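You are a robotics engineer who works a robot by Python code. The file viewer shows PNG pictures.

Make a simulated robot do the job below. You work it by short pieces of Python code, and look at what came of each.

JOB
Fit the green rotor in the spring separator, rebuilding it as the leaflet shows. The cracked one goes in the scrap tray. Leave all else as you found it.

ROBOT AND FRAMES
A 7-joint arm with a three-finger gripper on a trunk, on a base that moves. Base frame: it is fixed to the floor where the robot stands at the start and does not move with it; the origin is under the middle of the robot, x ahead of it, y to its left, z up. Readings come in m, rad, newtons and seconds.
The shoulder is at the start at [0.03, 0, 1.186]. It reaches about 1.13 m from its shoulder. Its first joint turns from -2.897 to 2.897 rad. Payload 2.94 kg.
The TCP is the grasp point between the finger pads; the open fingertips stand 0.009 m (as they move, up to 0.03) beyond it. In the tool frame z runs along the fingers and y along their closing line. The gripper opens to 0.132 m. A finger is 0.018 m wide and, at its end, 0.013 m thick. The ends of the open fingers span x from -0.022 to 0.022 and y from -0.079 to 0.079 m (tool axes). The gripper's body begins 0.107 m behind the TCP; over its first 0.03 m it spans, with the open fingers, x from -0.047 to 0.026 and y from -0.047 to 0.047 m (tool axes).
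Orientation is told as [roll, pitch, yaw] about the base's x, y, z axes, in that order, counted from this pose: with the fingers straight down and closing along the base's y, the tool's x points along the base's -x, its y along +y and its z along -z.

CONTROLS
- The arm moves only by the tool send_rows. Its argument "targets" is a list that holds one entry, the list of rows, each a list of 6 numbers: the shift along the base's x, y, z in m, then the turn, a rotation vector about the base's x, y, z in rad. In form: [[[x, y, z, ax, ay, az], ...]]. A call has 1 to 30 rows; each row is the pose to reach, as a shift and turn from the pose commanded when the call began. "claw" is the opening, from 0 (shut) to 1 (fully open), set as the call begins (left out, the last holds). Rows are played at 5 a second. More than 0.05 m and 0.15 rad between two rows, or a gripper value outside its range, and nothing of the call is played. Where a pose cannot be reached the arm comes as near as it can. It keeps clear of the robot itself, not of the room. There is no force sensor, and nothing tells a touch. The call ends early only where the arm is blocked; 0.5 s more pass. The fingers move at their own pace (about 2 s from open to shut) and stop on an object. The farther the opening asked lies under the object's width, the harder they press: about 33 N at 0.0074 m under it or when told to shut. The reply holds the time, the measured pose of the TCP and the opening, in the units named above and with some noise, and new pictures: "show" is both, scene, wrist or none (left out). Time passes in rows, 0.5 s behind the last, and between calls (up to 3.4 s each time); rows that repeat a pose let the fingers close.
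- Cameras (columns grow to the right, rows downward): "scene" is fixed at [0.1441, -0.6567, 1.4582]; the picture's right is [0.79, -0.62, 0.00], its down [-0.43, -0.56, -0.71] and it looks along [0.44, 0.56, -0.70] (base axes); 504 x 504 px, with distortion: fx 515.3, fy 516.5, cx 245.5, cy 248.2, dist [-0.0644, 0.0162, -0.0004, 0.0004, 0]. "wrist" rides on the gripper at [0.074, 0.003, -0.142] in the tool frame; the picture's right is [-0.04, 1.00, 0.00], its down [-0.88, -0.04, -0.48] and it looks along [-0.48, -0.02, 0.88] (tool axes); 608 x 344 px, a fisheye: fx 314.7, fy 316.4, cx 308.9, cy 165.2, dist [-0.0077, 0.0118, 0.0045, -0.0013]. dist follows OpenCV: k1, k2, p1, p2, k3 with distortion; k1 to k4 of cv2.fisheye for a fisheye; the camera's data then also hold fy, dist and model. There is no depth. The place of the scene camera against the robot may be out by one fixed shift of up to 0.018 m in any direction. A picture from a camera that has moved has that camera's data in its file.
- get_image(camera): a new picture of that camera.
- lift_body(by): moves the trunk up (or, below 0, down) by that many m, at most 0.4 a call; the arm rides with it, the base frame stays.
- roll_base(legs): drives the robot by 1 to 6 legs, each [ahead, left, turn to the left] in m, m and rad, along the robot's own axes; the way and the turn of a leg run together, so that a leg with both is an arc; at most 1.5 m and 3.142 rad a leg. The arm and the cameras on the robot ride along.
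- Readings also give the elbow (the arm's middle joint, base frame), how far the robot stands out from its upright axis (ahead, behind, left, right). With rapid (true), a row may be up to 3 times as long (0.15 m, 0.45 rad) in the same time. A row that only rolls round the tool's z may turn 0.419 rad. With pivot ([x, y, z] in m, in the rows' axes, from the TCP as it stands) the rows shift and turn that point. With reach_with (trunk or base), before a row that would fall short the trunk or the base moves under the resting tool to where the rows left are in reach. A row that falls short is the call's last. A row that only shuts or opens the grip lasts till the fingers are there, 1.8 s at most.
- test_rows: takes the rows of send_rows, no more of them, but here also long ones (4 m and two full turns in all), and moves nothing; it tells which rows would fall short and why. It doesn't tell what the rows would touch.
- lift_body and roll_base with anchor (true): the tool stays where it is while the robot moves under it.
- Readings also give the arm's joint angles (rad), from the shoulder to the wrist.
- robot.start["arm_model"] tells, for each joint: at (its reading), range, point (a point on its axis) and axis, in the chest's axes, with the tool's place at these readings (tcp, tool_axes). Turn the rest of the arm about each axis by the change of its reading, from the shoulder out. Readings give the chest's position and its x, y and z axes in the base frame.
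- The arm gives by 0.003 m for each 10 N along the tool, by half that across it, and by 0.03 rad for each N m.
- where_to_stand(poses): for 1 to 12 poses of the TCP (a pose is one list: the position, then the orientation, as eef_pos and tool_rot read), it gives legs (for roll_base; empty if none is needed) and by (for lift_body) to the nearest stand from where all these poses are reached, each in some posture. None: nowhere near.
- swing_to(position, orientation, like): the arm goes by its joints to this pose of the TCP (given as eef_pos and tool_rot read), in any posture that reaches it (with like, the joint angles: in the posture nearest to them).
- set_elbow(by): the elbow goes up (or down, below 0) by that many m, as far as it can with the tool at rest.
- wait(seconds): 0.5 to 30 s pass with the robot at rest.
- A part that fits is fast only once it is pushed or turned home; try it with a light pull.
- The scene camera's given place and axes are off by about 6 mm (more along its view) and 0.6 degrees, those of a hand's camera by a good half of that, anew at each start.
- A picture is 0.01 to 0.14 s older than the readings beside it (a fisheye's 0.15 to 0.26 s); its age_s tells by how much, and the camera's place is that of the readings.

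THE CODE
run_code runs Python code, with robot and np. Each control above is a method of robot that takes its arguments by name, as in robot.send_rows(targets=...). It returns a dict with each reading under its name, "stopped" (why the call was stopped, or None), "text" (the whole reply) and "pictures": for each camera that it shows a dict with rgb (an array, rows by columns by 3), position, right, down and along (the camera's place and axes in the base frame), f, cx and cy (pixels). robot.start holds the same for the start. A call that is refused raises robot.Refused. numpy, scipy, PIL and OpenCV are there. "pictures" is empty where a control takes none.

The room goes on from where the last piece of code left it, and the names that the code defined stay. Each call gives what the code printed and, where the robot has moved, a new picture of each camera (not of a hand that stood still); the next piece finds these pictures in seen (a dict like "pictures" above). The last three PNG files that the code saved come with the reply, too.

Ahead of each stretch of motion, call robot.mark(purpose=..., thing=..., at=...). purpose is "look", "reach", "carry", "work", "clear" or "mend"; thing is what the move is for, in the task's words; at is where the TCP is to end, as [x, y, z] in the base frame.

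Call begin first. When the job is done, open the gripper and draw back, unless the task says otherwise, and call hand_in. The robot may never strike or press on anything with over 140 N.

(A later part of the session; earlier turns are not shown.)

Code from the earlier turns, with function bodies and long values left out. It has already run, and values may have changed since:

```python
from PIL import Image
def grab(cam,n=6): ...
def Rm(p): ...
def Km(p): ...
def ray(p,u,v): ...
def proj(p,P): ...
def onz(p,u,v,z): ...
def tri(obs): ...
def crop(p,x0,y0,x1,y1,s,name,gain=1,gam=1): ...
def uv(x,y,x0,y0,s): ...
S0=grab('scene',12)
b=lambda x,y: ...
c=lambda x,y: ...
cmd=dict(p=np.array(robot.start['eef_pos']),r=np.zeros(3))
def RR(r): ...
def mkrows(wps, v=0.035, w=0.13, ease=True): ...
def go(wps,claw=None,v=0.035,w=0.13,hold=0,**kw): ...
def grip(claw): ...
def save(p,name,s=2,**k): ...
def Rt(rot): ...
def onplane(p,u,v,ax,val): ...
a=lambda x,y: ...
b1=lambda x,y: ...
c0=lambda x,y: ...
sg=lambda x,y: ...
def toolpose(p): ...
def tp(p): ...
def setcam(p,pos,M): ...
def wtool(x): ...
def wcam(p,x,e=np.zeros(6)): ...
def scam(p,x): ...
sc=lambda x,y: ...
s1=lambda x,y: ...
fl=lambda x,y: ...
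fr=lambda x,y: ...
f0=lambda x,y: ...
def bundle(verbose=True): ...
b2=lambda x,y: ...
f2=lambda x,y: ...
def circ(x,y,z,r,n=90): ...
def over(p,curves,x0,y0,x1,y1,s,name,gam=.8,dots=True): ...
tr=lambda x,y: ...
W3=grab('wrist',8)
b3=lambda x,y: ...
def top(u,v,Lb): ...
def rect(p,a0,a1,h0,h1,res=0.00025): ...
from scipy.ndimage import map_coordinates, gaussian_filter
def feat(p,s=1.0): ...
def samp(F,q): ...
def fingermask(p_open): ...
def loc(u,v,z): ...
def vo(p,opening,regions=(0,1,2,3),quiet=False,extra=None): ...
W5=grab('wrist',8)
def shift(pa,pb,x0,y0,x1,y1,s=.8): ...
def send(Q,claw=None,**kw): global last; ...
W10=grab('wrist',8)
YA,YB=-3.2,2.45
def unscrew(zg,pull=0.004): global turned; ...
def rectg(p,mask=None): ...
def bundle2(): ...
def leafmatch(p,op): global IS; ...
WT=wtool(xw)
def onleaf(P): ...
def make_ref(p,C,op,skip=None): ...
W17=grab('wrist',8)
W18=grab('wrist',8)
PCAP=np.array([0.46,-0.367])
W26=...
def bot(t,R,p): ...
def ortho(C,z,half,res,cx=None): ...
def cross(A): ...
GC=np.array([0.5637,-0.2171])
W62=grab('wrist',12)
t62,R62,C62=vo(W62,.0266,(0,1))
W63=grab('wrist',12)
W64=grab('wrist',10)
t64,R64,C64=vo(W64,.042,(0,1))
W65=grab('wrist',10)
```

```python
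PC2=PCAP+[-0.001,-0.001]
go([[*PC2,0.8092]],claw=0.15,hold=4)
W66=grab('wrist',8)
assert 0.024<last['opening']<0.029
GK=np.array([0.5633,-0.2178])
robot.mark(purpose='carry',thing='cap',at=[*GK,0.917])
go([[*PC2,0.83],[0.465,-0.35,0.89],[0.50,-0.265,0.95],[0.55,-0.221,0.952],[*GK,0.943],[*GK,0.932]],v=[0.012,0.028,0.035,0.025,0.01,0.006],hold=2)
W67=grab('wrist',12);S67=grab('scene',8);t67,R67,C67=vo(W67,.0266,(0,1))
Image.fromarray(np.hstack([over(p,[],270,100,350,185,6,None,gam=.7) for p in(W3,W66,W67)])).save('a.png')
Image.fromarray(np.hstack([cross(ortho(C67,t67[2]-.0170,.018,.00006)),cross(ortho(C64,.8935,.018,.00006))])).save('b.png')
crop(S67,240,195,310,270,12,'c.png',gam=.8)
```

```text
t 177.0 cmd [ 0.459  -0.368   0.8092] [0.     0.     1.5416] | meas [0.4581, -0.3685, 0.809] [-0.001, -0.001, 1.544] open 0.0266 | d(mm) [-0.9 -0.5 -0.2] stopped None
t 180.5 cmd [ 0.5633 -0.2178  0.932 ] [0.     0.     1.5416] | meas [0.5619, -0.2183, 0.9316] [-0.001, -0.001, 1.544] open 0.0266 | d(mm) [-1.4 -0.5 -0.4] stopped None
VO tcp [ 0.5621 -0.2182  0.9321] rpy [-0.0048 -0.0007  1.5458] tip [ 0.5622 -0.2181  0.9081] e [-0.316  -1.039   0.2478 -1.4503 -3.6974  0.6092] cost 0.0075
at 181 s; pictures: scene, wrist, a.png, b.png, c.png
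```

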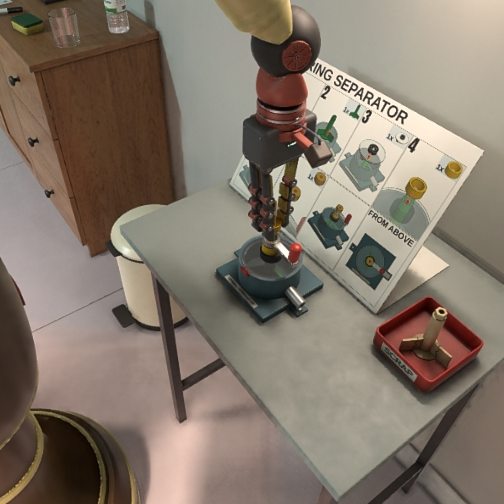

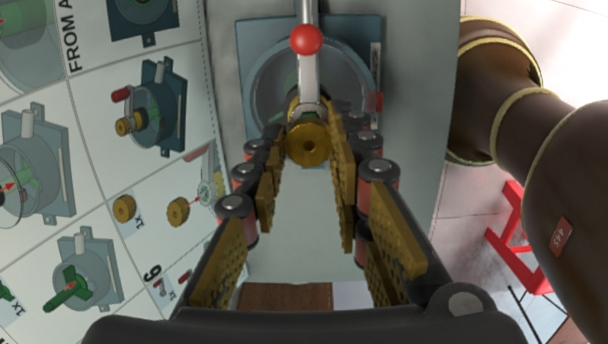

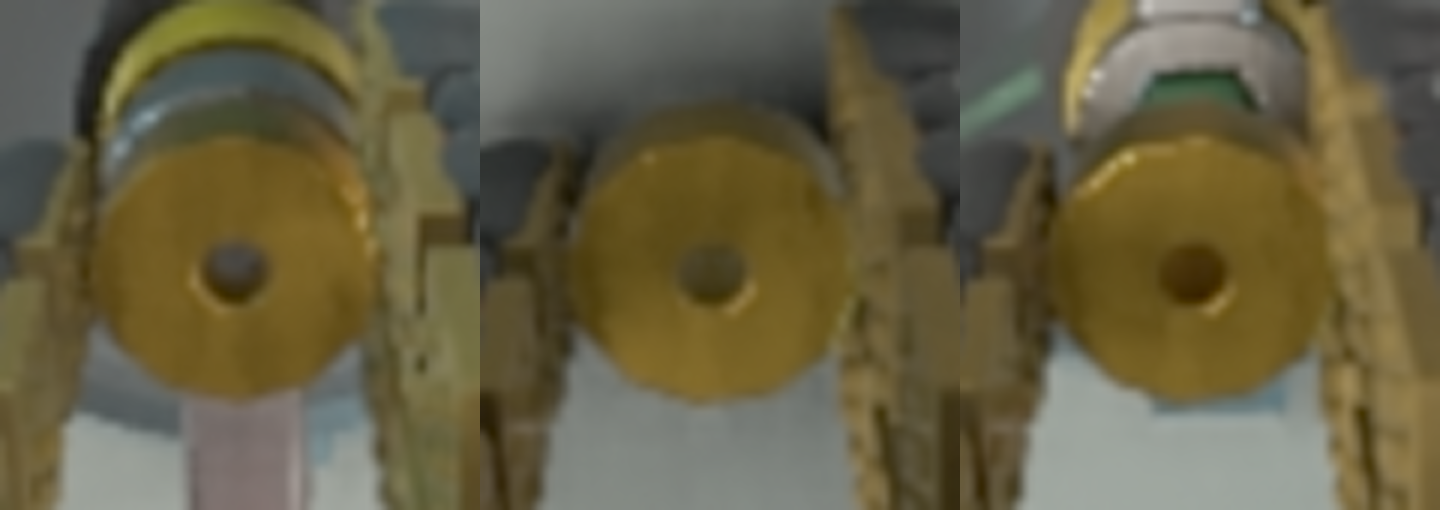

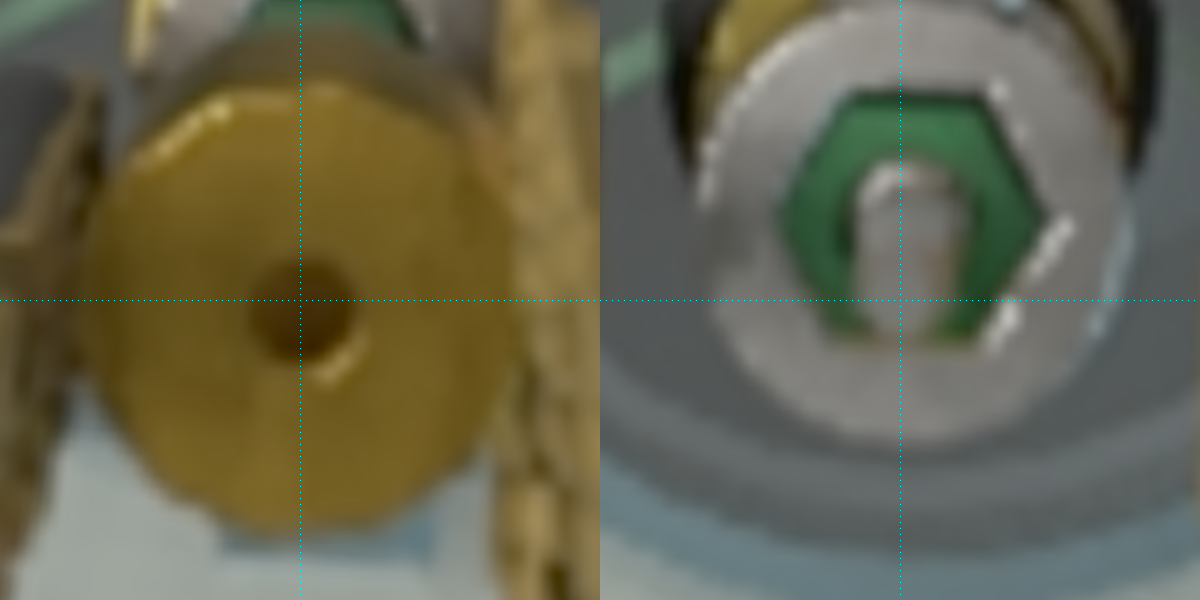

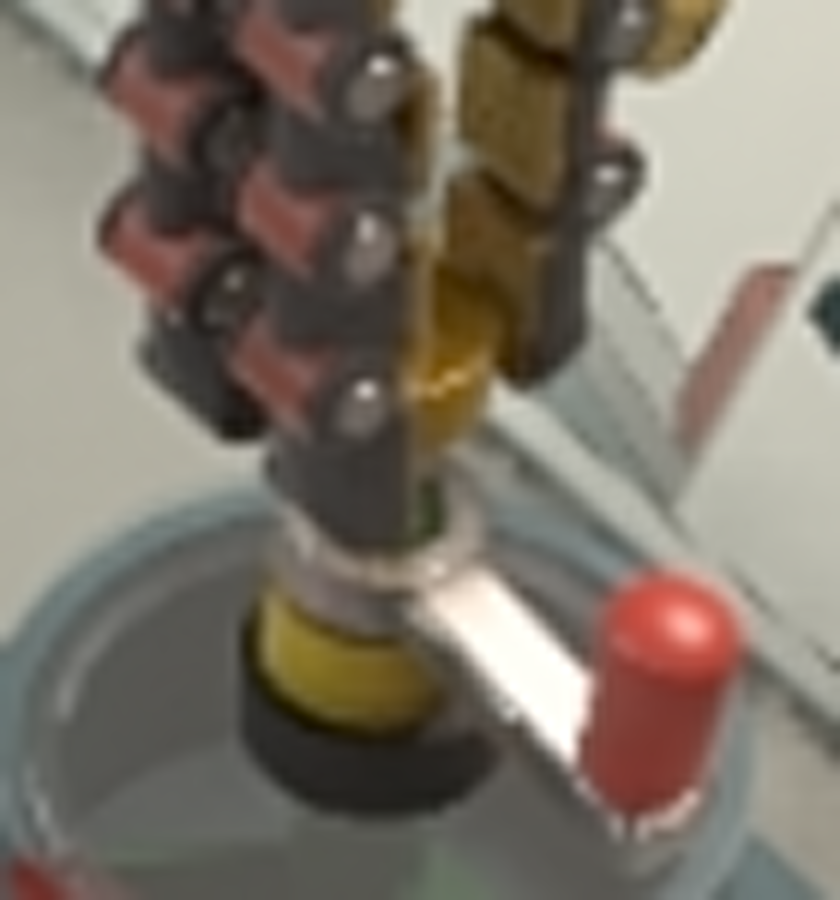

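```python
GK=np.array([0.5630,-0.2183])
robot.mark(purpose='work',thing='cap',at=[*GK,0.9155])
go([[*GK,0.9215]],v=0.0025)
ok=last['eef_pos'][2]-cmd['p'][2]<0.0025
if ok: go([[*GK,0.9155]],v=0.002,hold=1)
W68=grab('wrist',12);S68=grab('scene',8);t,R,C=vo(W68,.0266,(0,1))
Image.fromarray(np.hstack([over(p,[],270,85,350,185,6,None,gam=.7) for p in(W67,W68)])).save('a.png')
crop(S68,240,195,310,270,12,'c.png',gam=.8)
```

```text
t 181.9 cmd [ 0.563  -0.2183  0.9215] [0.     0.     1.5416] | meas [0.5613, -0.2192, 0.9221] [-0.001, -0.001, 1.544] open 0.0266 | d(mm) [-1.7 -0.9  0.6] stopped None
t 183.2 cmd [ 0.563  -0.2183  0.9155] [0.     0.     1.5416] | meas [0.5617, -0.2202, 0.9198] [0.0, -0.001, 1.544] open 0.0266 | d(mm) [-1.3 -1.9  4.3] stopped None
VO tcp [ 0.5621 -0.219   0.919 ] rpy [-0.0048  0.0006  1.5453] tip [ 0.5622 -0.219   0.895 ] e [-0.4973  0.6413 -0.907  -1.8198 -5.0931 -0.4637] cost 0.0143
at 183 s; pictures: scene, wrist, a.png, c.png
```

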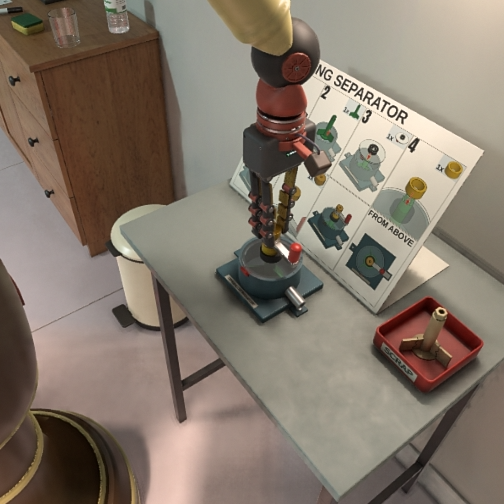

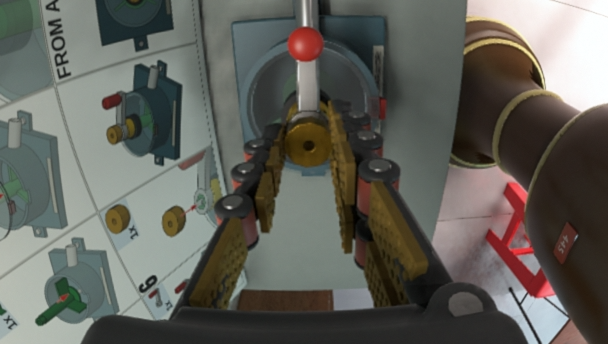

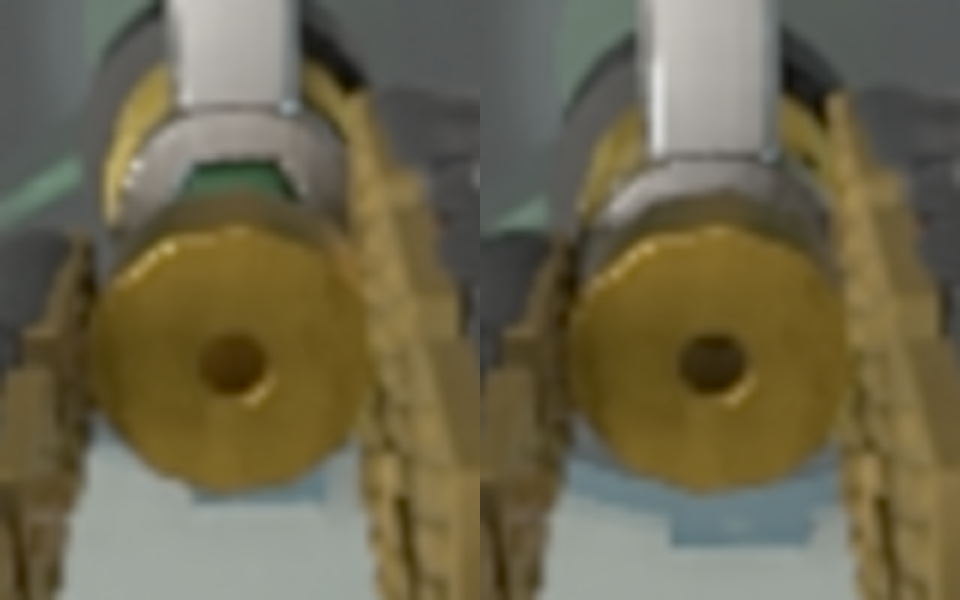

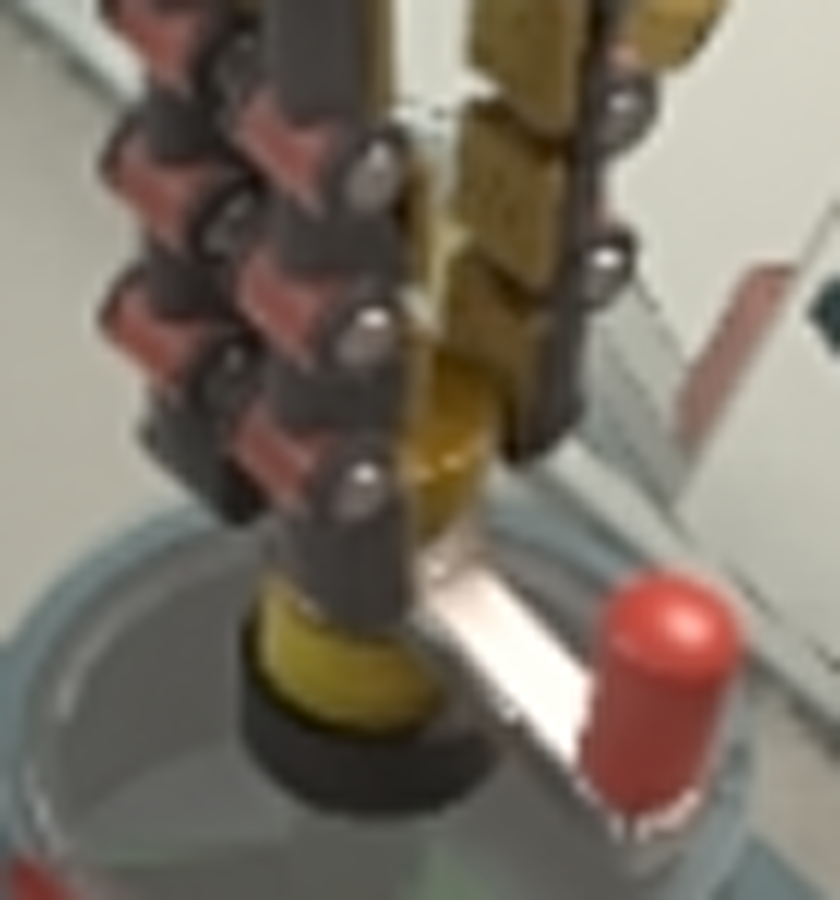

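```python
GX=np.array([0.5626,-0.2180]);tin=0
def screw(z,y1=YA,step=0.36):
    global tin
    robot.mark(purpose='work',thing='cap',at=[GX[0],GX[1],z])
    y0=cmd['r'][2];n=int(np.ceil((y0-.45-(y1+.12))/step))+1
    Q=np.array([[*GX,z,0,0,y0-0.12]]+[[*GX,z,0,0,y] for y in np.linspace(y0-.45,y1+.12,n)]+[[*GX,z,0,0,y1]]*2)
    send(Q);tin+=(y0-y1)/2/np.pi
    print('turns in',round(tin,2),'yaw lag',round((last['tool_rot'][2]-y1+np.pi)%(2*np.pi)-np.pi,4))
def rewind(z,y1=YB):
    y0=cmd['r'][2]
    send(np.array([[*GX,z,0,0,y0]]*3),claw=0.26)
    n=int(np.ceil((y1-y0-.35)/.39))+1
    send(np.array([[*GX,z,0,0,y] for y in np.linspace(y0+.2,y1-.15,n)]+[[*GX,z,0,0,y1]]))
    grip(0.0)
screw(0.9155)
W69=grab('wrist',10);S69=grab('scene',8);print(tp(W69))
Image.fromarray(np.hstack([over(p,[],270,85,350,185,6,None,gam=.7) for p in(W68,W69,W10)])).save('a.png')
```

```text
t 186.8 cmd [ 0.5626 -0.218   0.9155] [ 0.   0.  -3.2] | meas [0.5602, -0.2183, 0.9186] [-0.002, -0.003, 3.083] open 0.0266 | d(mm) [-2.4 -0.3  3.1] stopped None
turns in 0.75 yaw lag -0.0002
(array([ 0.5618, -0.2174,  0.9174]), array([-0.0043, -0.0039,  3.0858]))
at 187 s; pictures: scene, wrist, a.png
```

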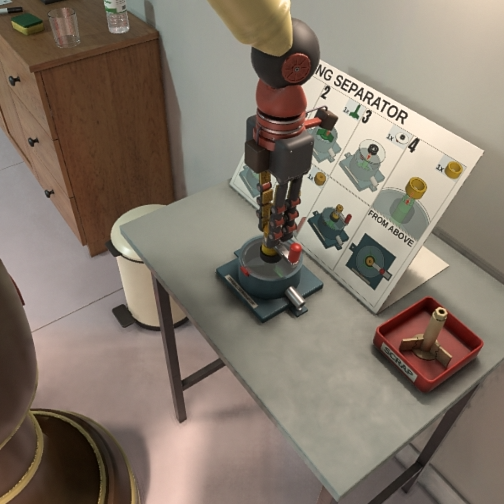

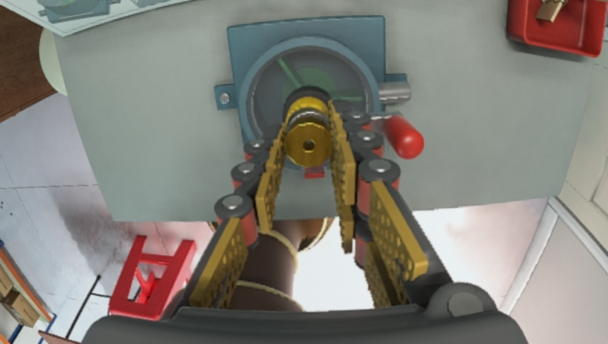

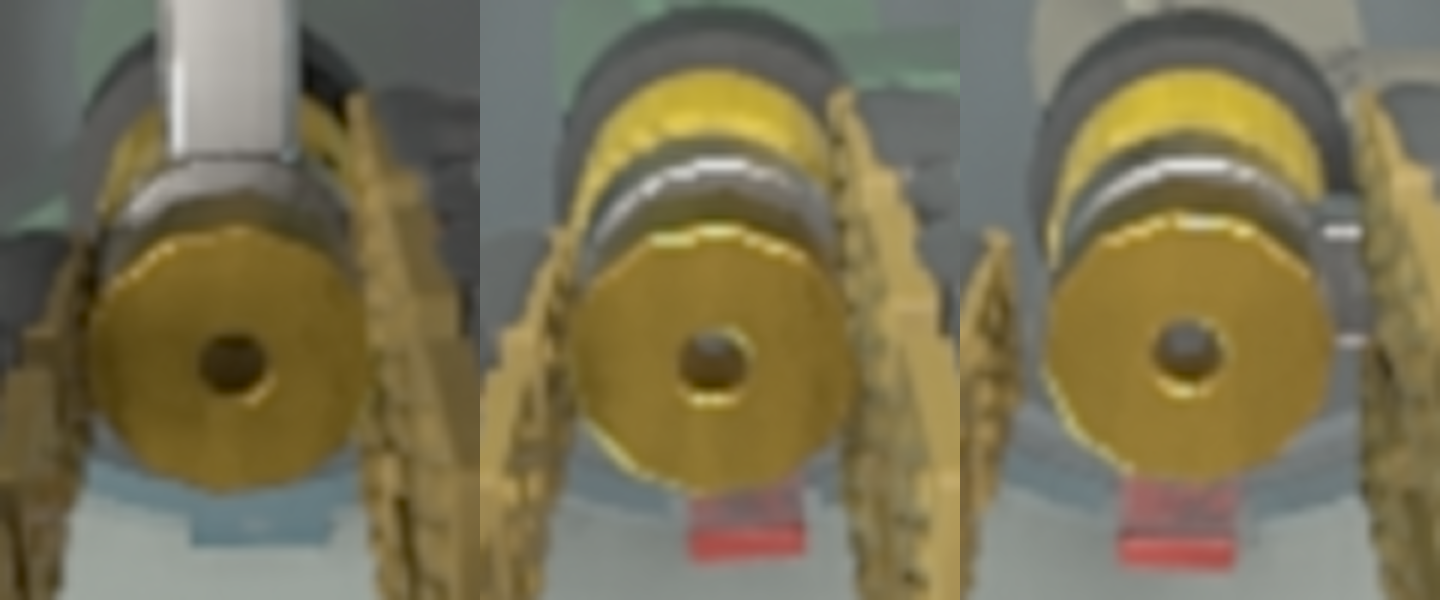

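```python
rewind(0.917);screw(0.9148)
W70=grab('wrist',10);S70=grab('scene',8);print(tp(W70),shift(S69,S70,263,224,269,243))
Image.fromarray(np.hstack([over(p,[],270,85,350,185,6,None,gam=.7) for p in(W69,W70)])).save('a.png')
Image.fromarray(np.hstack([over(p,[],255,215,305,268,9,None) for p in(S0,S69,S70)])).save('b.png')
```

```text
t 187.7 cmd [ 0.5626 -0.218   0.917 ] [ 0.   0.  -3.2] | meas [0.5605, -0.2185, 0.9189] [-0.004, -0.005, 3.081] open 0.0344 | d(mm) [-2.1 -0.5  1.9] stopped None
t 191.3 cmd [ 0.5626 -0.218   0.917 ] [0.   0.   2.45] | meas [0.5601, -0.2188, 0.9187] [0.002, -0.003, 2.448] open 0.0344 | d(mm) [-2.5 -0.8  1.7] stopped None
t 192.4 cmd [ 0.5626 -0.218   0.917 ] [0.   0.   2.45] | meas [0.5602, -0.2188, 0.9188] [0.002, -0.003, 2.448] open 0.0263 | d(mm) [-2.4 -0.8  1.8] stopped None
t 196.4 cmd [ 0.5626 -0.218   0.9148] [ 0.   0.  -3.2] | meas [0.5607, -0.2195, 0.9165] [0.0, 0.0, 3.085] open 0.026 | d(mm) [-1.9 -1.5  1.7] stopped None
turns in 1.65 yaw lag 0.0018
(array([ 0.5625, -0.2176,  0.9191]), array([-0.0018, -0.003 ,  3.088 ])) [0.046  0.3632]
at 196 s; pictures: scene, wrist, a.png, b.png
```

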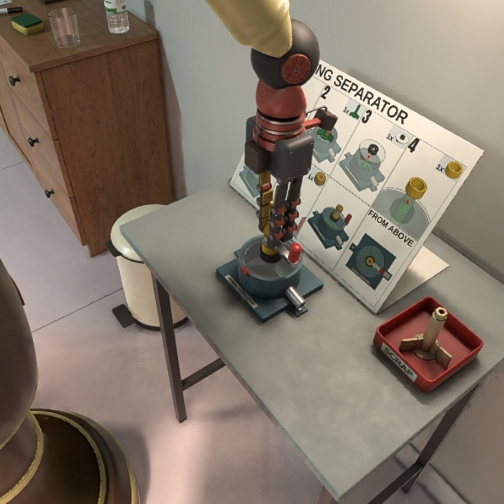

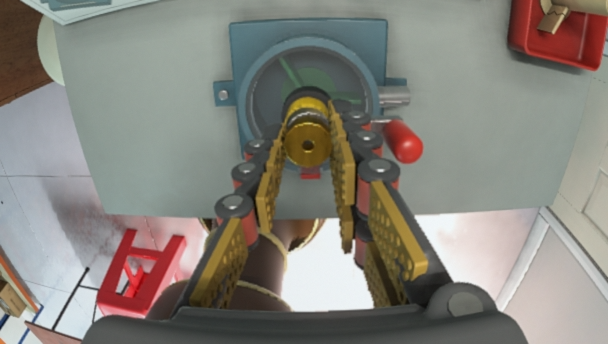

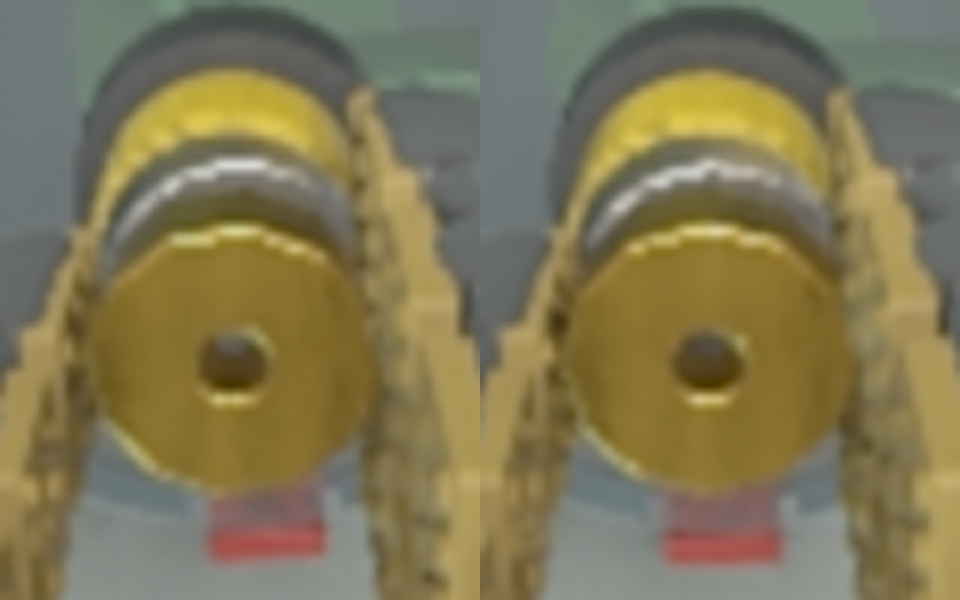

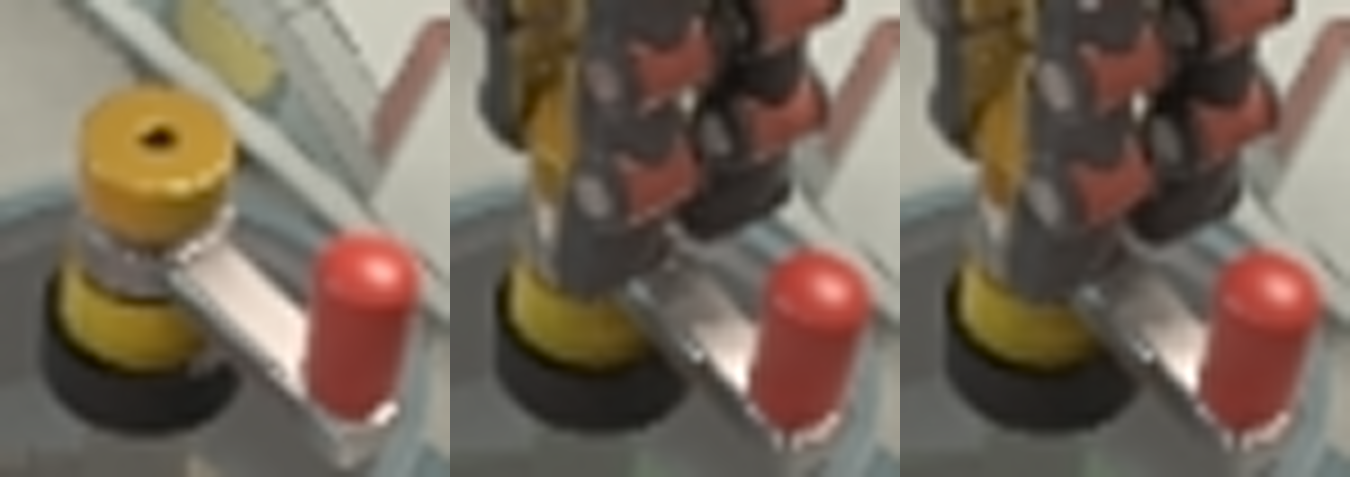

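```python
def lag(): return (last['tool_rot'][2]-cmd['r'][2]+np.pi)%(2*np.pi)-np.pi
rewind(0.9162);screw(0.9143)
W71=grab('wrist',10);S71=grab('scene',8);print(shift(S70,S71,263,224,269,243))
if lag()<0.009:
    rewind(0.9155);screw(0.9138)
W72=grab('wrist',10);S72=grab('scene',8);print(tp(W72),shift(S71,S72,263,224,269,243))
Image.fromarray(np.hstack([over(p,[],270,85,350,185,6,None,gam=.7) for p in(W70,W71,W72)])).save('a.png')
Image.fromarray(np.hstack([over(p,[],255,215,305,268,9,None) for p in(S0,S71,S72)])).save('b.png')
```

```text
t 197.4 cmd [ 0.5626 -0.218   0.9162] [ 0.   0.  -3.2] | meas [0.5604, -0.2191, 0.9167] [-0.002, 0.0, 3.085] open 0.0339 | d(mm) [-2.2 -1.1  0.5] stopped None
t 200.9 cmd [ 0.5626 -0.218   0.9162] [0.   0.   2.45] | meas [0.561, -0.2191, 0.916] [0.002, 0.001, 2.454] open 0.0339 | d(mm) [-1.6 -1.1 -0.2] stopped None
t 202.2 cmd [ 0.5626 -0.218   0.9162] [0.   0.   2.45] | meas [0.5609, -0.2197, 0.9162] [0.001, -0.002, 2.447] open 0.0261 | d(mm) [-1.7 -1.7  0. ] stopped None
t 206.2 cmd [ 0.5626 -0.218   0.9143] [ 0.   0.  -3.2] | meas [0.5615, -0.2191, 0.9157] [0.0, 0.0, 3.084] open 0.0261 | d(mm) [-1.1 -1.1  1.4] stopped None
turns in 2.55 yaw lag 0.0008
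[-0.      0.3897]
t 206.9 cmd [ 0.5626 -0.218   0.9155] [ 0.   0.  -3.2] | meas [0.5616, -0.2169, 0.9161] [0.0, -0.001, 3.084] open 0.034 | d(mm) [-1.   1.1  0.6] stopped None
t 210.5 cmd [ 0.5626 -0.218   0.9155] [0.   0.   2.45] | meas [0.5608, -0.2189, 0.916] [-0.001, -0.004, 2.451] open 0.034 | d(mm) [-1.8 -0.9  0.5] stopped None
t 211.6 cmd [ 0.5626 -0.218   0.9155] [0.   0.   2.45] | meas [0.5612, -0.2193, 0.916] [-0.001, -0.006, 2.449] open 0.0259 | d(mm) [-1.4 -1.3  0.5] stopped None
t 215.6 cmd [ 0.5626 -0.218   0.9138] [ 0.   0.  -3.2] | meas [0.5626, -0.218, 0.9155] [-0.004, 0.002, 3.08] open 0.0259 | d(mm) [0.  0.  1.7] stopped None
turns in 3.45 yaw lag -0.0032
(array([ 0.563 , -0.2179,  0.916 ]), array([-0.0041,  0.0008,  3.0805])) [-0.1885  0.3517]
at 216 s; pictures: scene, wrist, a.png, b.png
```

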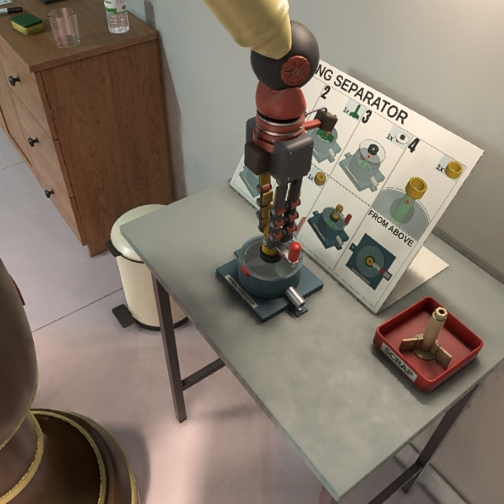

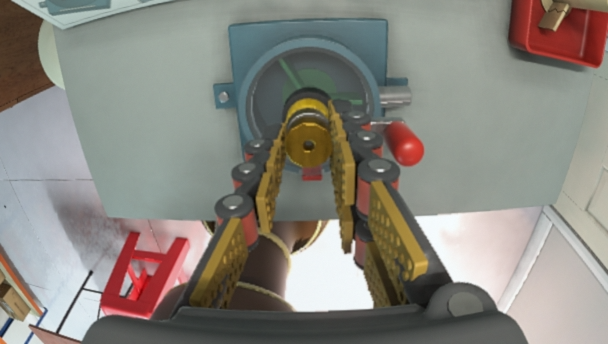

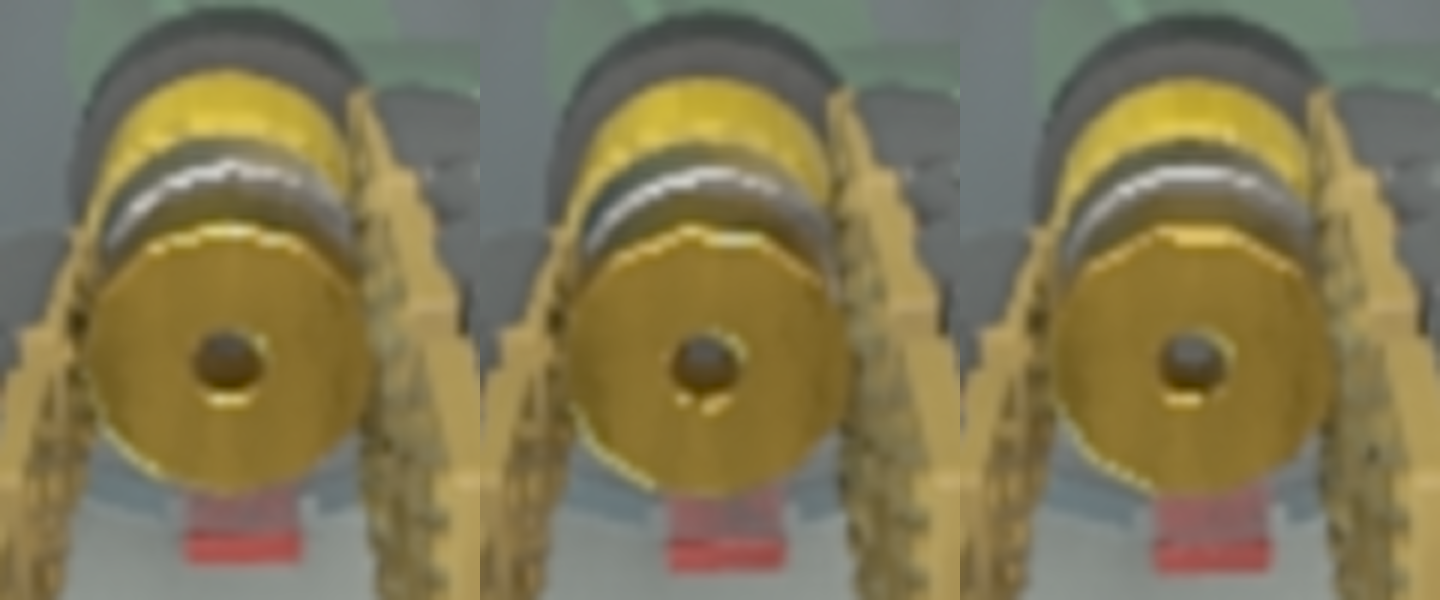

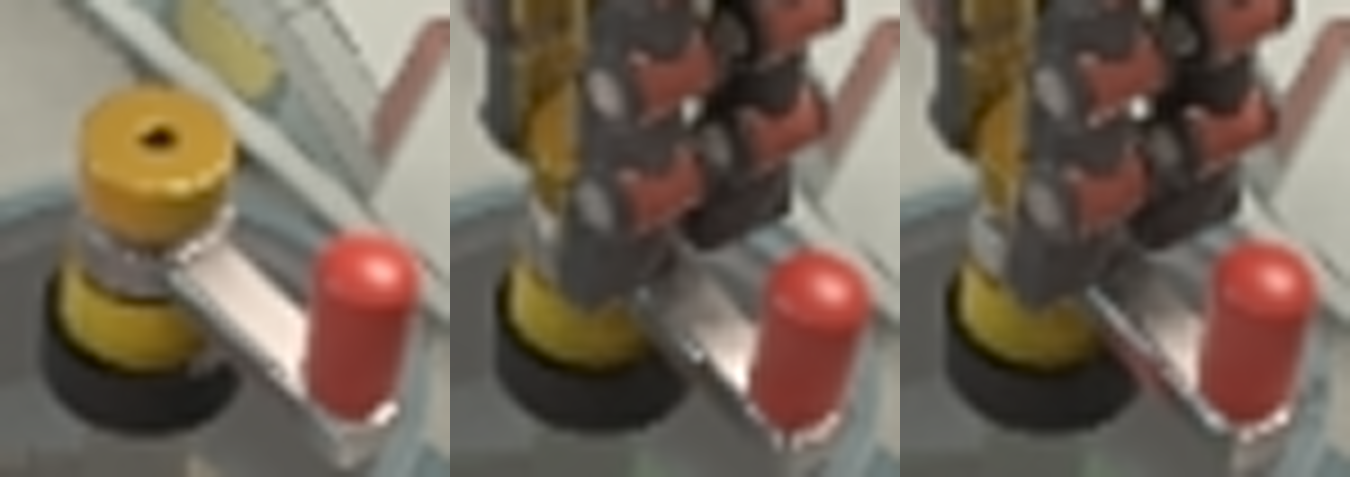

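```python
rewind(0.9150)
Wa=grab('wrist',6)
def turn(dy,z=0.9138):
    global tin
    y0=cmd['r'][2];n=int(np.ceil(dy/.25))
    Q=[[*GX,z,0,0,y0-.1]]+[[*GX,z,0,0,y] for y in np.linspace(y0-.1,y0-dy,n+1)[1:]]+[[*GX,z,0,0,y0-dy]]
    send(np.array(Q));tin+=dy/2/np.pi;print('turns in',round(tin,2),'lag',round(lag(),4))
robot.mark(purpose='work',thing='cap',at=[GX[0],GX[1],0.9138])
ims=[over(Wa,[],275,110,345,180,5,None,gam=.7)]
for dy in(2.2,0.8,0.6,0.6,0.6):
    turn(dy);ims.append(over(grab('wrist',4),[],275,110,345,180,5,None,gam=.7))
    if lag()>0.009 or abs(last['opening']-0.026)>0.0009 or last['stopped']: break
Image.fromarray(np.hstack(ims)).save('a.png')
S73=grab('scene',8)
Image.fromarray(np.hstack([over(p,[],255,215,305,268,9,None) for p in(S0,S72,S73)])).save('b.png')
```

```text
t 216.6 cmd [ 0.5626 -0.218   0.915 ] [ 0.   0.  -3.2] | meas [0.5628, -0.2181, 0.9156] [-0.004, 0.0, 3.08] open 0.0341 | d(mm) [ 0.2 -0.1  0.6] stopped None
t 220.4 cmd [ 0.5626 -0.218   0.915 ] [0.   0.   2.45] | meas [0.5626, -0.2176, 0.9157] [0.0, -0.001, 2.448] open 0.0341 | d(mm) [0.  0.4 0.7] stopped None
t 221.5 cmd [ 0.5626 -0.218   0.915 ] [0.   0.   2.45] | meas [0.5629, -0.2179, 0.9156] [-0.002, -0.003, 2.45] open 0.0261 | d(mm) [0.3 0.1 0.6] stopped None
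t 223.9 cmd [ 0.5626 -0.218   0.9138] [0.   0.   0.25] | meas [0.5608, -0.2197, 0.9147] [-0.003, 0.0, 0.249] open 0.0261 | d(mm) [-1.8 -1.7  0.9] stopped None
turns in 3.8 lag -0.001
t 225.5 cmd [ 0.5626 -0.218   0.9138] [ 0.    0.   -0.55] | meas [0.5613, -0.219, 0.9149] [-0.003, 0.001, -0.557] open 0.0261 | d(mm) [-1.3 -1.   1.1] stopped None
turns in 3.93 lag -0.007
t 226.6 cmd [ 0.5626 -0.218   0.9138] [ 0.    0.   -1.15] | meas [0.5614, -0.2186, 0.914] [-0.004, 0.005, -1.146] open 0.0261 | d(mm) [-1.2 -0.6  0.2] stopped None
turns in 4.03 lag 0.004
t 227.7 cmd [ 0.5626 -0.218   0.9138] [ 0.    0.   -1.75] | meas [0.5614, -0.2189, 0.9139] [0.002, 0.002, -1.742] open 0.0261 | d(mm) [-1.2 -0.9  0.1] stopped None
turns in 4.12 lag 0.008
t 228.9 cmd [ 0.5626 -0.218   0.9138] [ 0.    0.   -2.35] | meas [0.5609, -0.219, 0.9143] [-0.002, -0.002, -2.35] open 0.0264 | d(mm) [-1.7 -1.   0.5] stopped None
turns in 4.22 lag 0.0
at 229 s; pictures: scene, wrist, b.png
```

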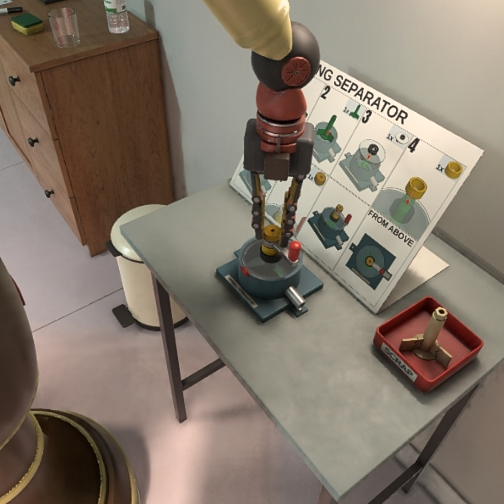

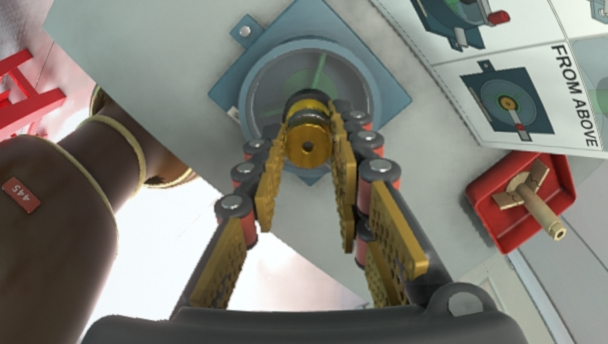

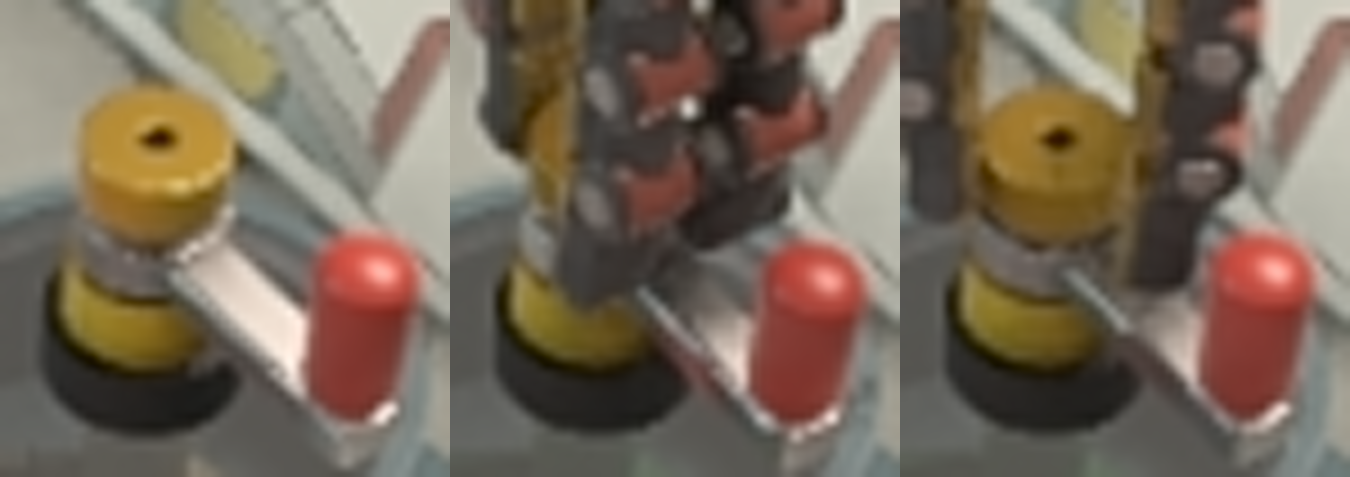

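```python
print(len(ims),shift(S0,S73,268,226,277,234),shift(S0,S73,288,238,303,262))
Image.fromarray(np.vstack([np.hstack(ims[:3]),np.hstack(ims[3:6])])).resize((1575,1050),Image.BICUBIC).save('a.png')
W73=grab('wrist',12)
Image.fromarray(np.hstack([over(p,[],280,112,340,178,11,None,gam=.7) for p in(W5,W73)])).save('b.png')
Image.fromarray(np.hstack([over(p,[],260,220,286,250,24,None) for p in(S0,S73)])).save('c.png')
```

```text
6 [-0.0548  0.0535] [-0.5923 -0.1828]
at 229 s; pictures: a.png, b.png, c.png
```

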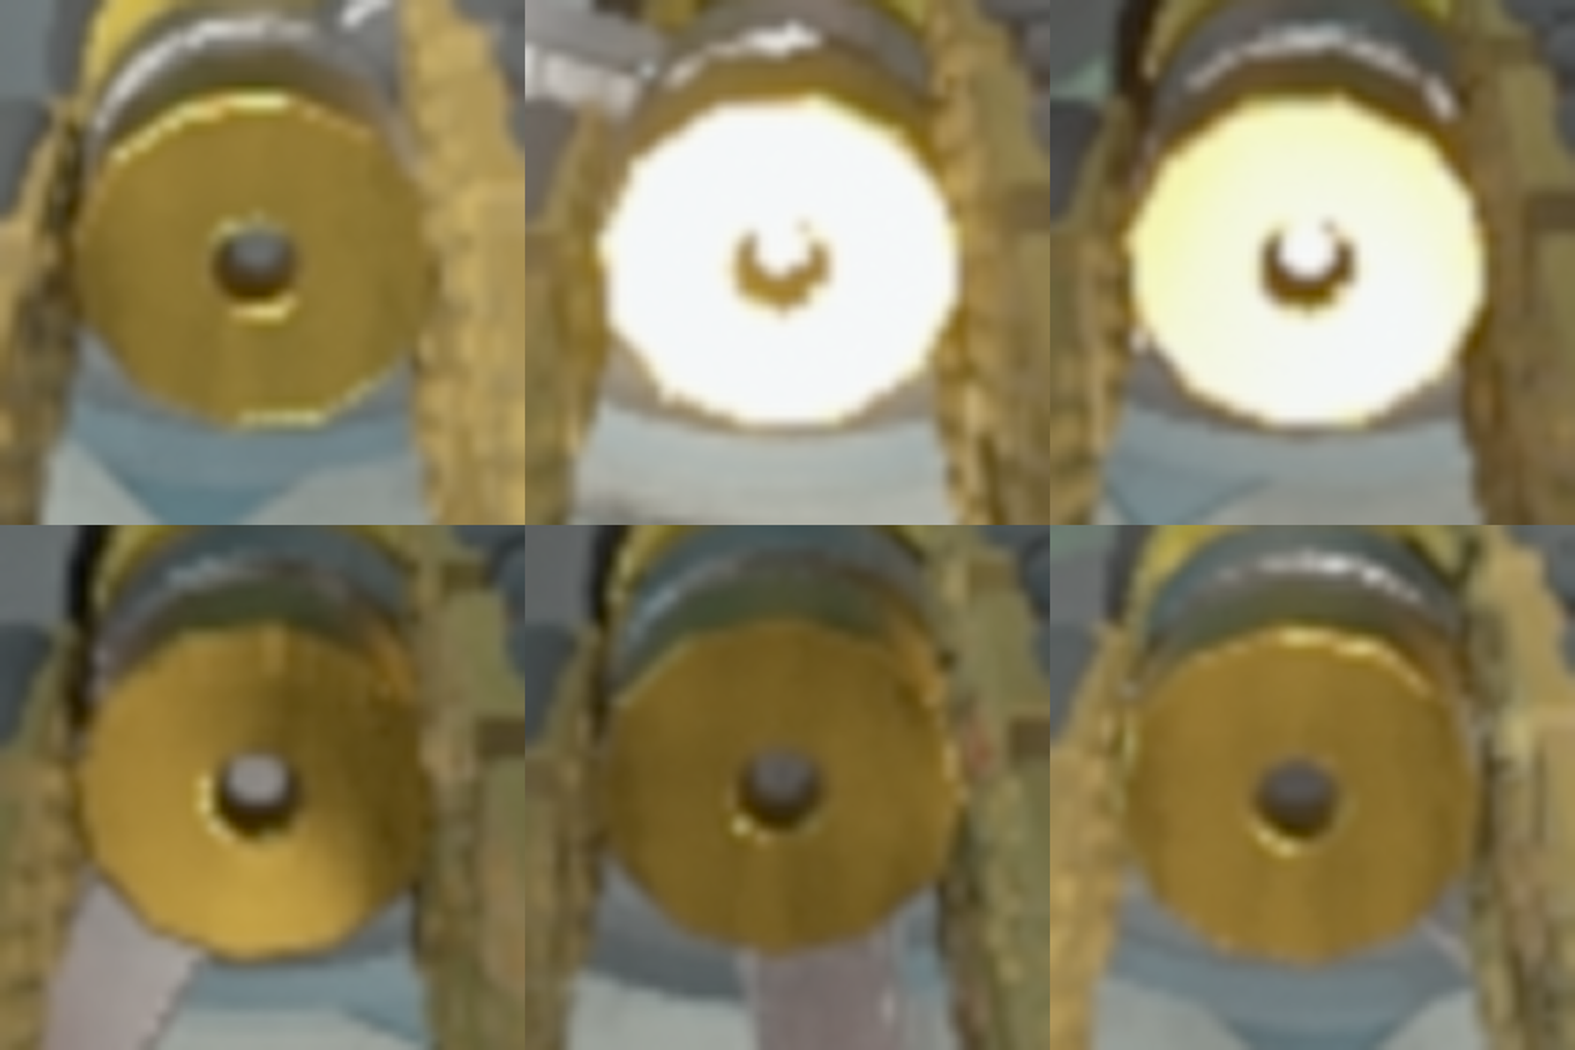

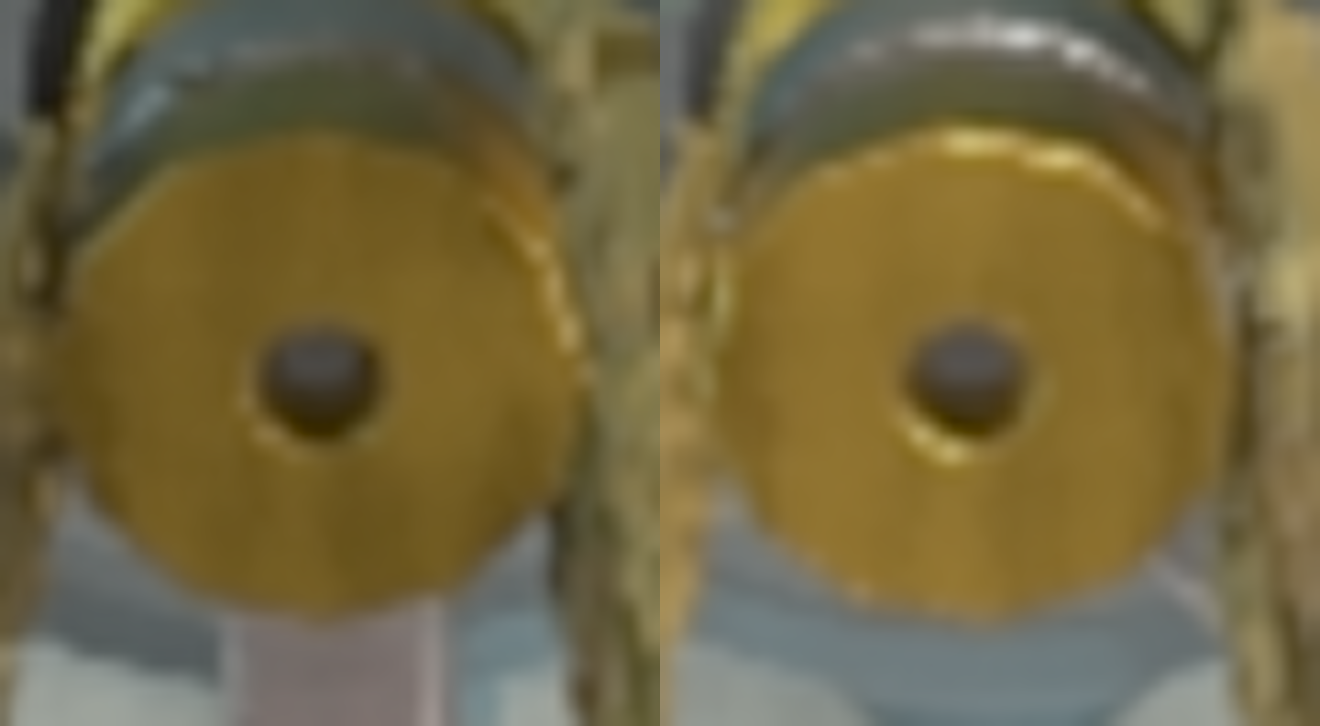

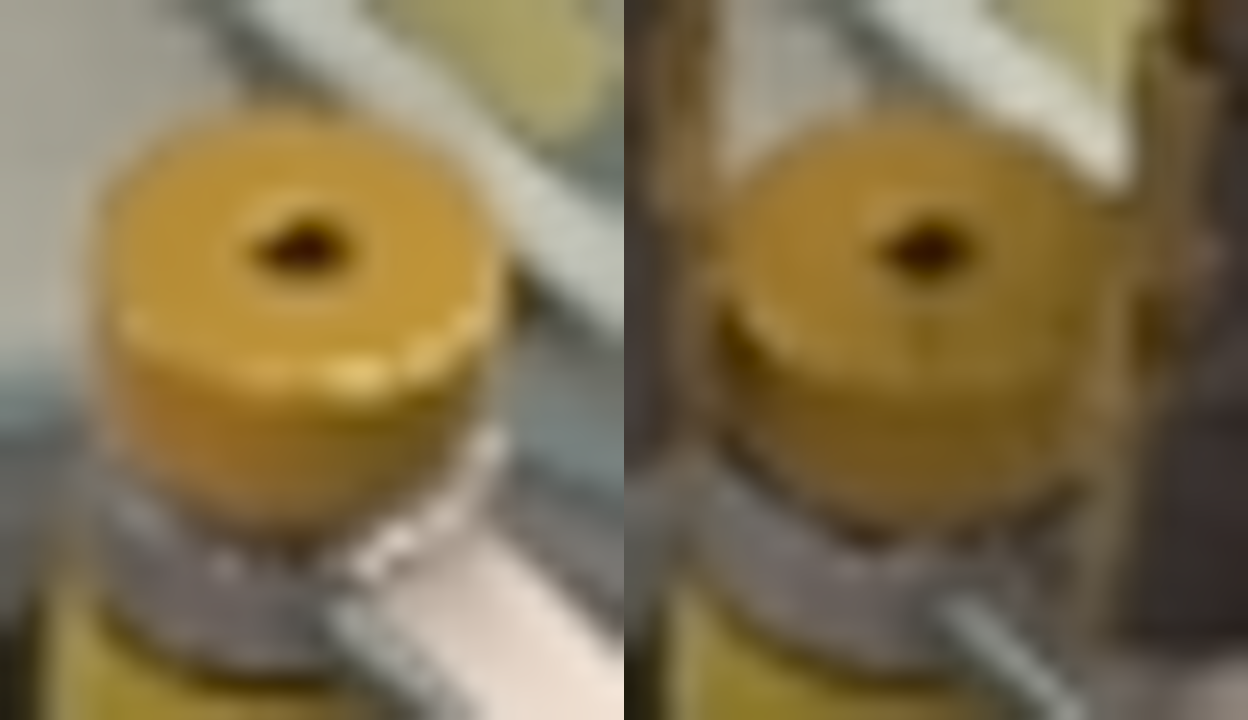

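```python
robot.mark(purpose='work',thing='cap',at=[GX[0],GX[1],0.917])
turn(0.262)
W74=grab('wrist',12)
go([[*GX,0.9175]],v=0.002,hold=1)
W75=grab('wrist',8);S75=grab('scene',10);print(shift(S0,S75,268,226,277,234))
def polyang(p):
    # phase of the 12-fold outline of the cap's top face, in the tool frame
    c0_=onplane(WT,308,146,2,.0162)[:2];th=np.radians(np.arange(0,360,1.5));rr=np.arange(.0115,.0165,.0001)
    Y=np.asarray(p['rgb'],float);F=gaussian_filter(Y[...,0]-Y[...,2],.5);R_=[]
    for a_ in th:
        P=np.c_[c0_[0]+rr*np.cos(a_),c0_[1]+rr*np.sin(a_),.0162+0*rr];g=-np.gradient(gaussian_filter(samp(F,proj(WT,P)),2));g=np.maximum(g,0)**3
        R_.append((g@rr)/g.sum())
    R_=np.array(R_);k=np.cos(th)<-.35
    A=np.c_[np.ones(k.sum()),np.cos(th[k]),np.sin(th[k]),np.cos(2*th[k]),np.sin(2*th[k]),np.cos(12*th[k]),np.sin(12*th[k])];s=np.linalg.lstsq(A,R_[k],rcond=None)[0]
    return round(np.degrees(np.arctan2(s[6],s[5]))/12,1),round(np.hypot(s[5],s[6])*1e3,3)
print([polyang(p) for p in(W5,Wa,W73,W74,W75)])
Image.fromarray(np.hstack([over(p,[],280,112,340,178,11,None,gam=.7) for p in(W73,W75)])).save('b.png')
```

```text
t 229.8 cmd [ 0.5626 -0.218   0.9138] [ 0.     0.    -2.612] | meas [0.561, -0.2185, 0.9143] [-0.002, -0.003, -2.602] open 0.0259 | d(mm) [-1.6 -0.5  0.5] stopped None
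turns in 4.26 lag 0.01
t 230.4 cmd [ 0.5626 -0.218   0.9175] [ 0.     0.    -2.612] | meas [0.561, -0.2185, 0.9143] [-0.004, -0.003, -2.604] open 0.0259 | d(mm) [-1.6 -0.5 -3.2] stopped None
[-0.0122  0.0307]
code77:13: RuntimeWarning: invalid value encountered in scalar divide
  R_.append((g@rr)/g.sum())
[(np.float64(-0.6), np.float64(0.201)), (np.float64(11.1), np.float64(0.129)), (np.float64(-3.7), np.float64(0.172)), (np.float64(13.7), np.float64(0.071)), (np.float64(9.6), np.float64(0.105))]
at 230 s; pictures: scene, wrist, b.png
```

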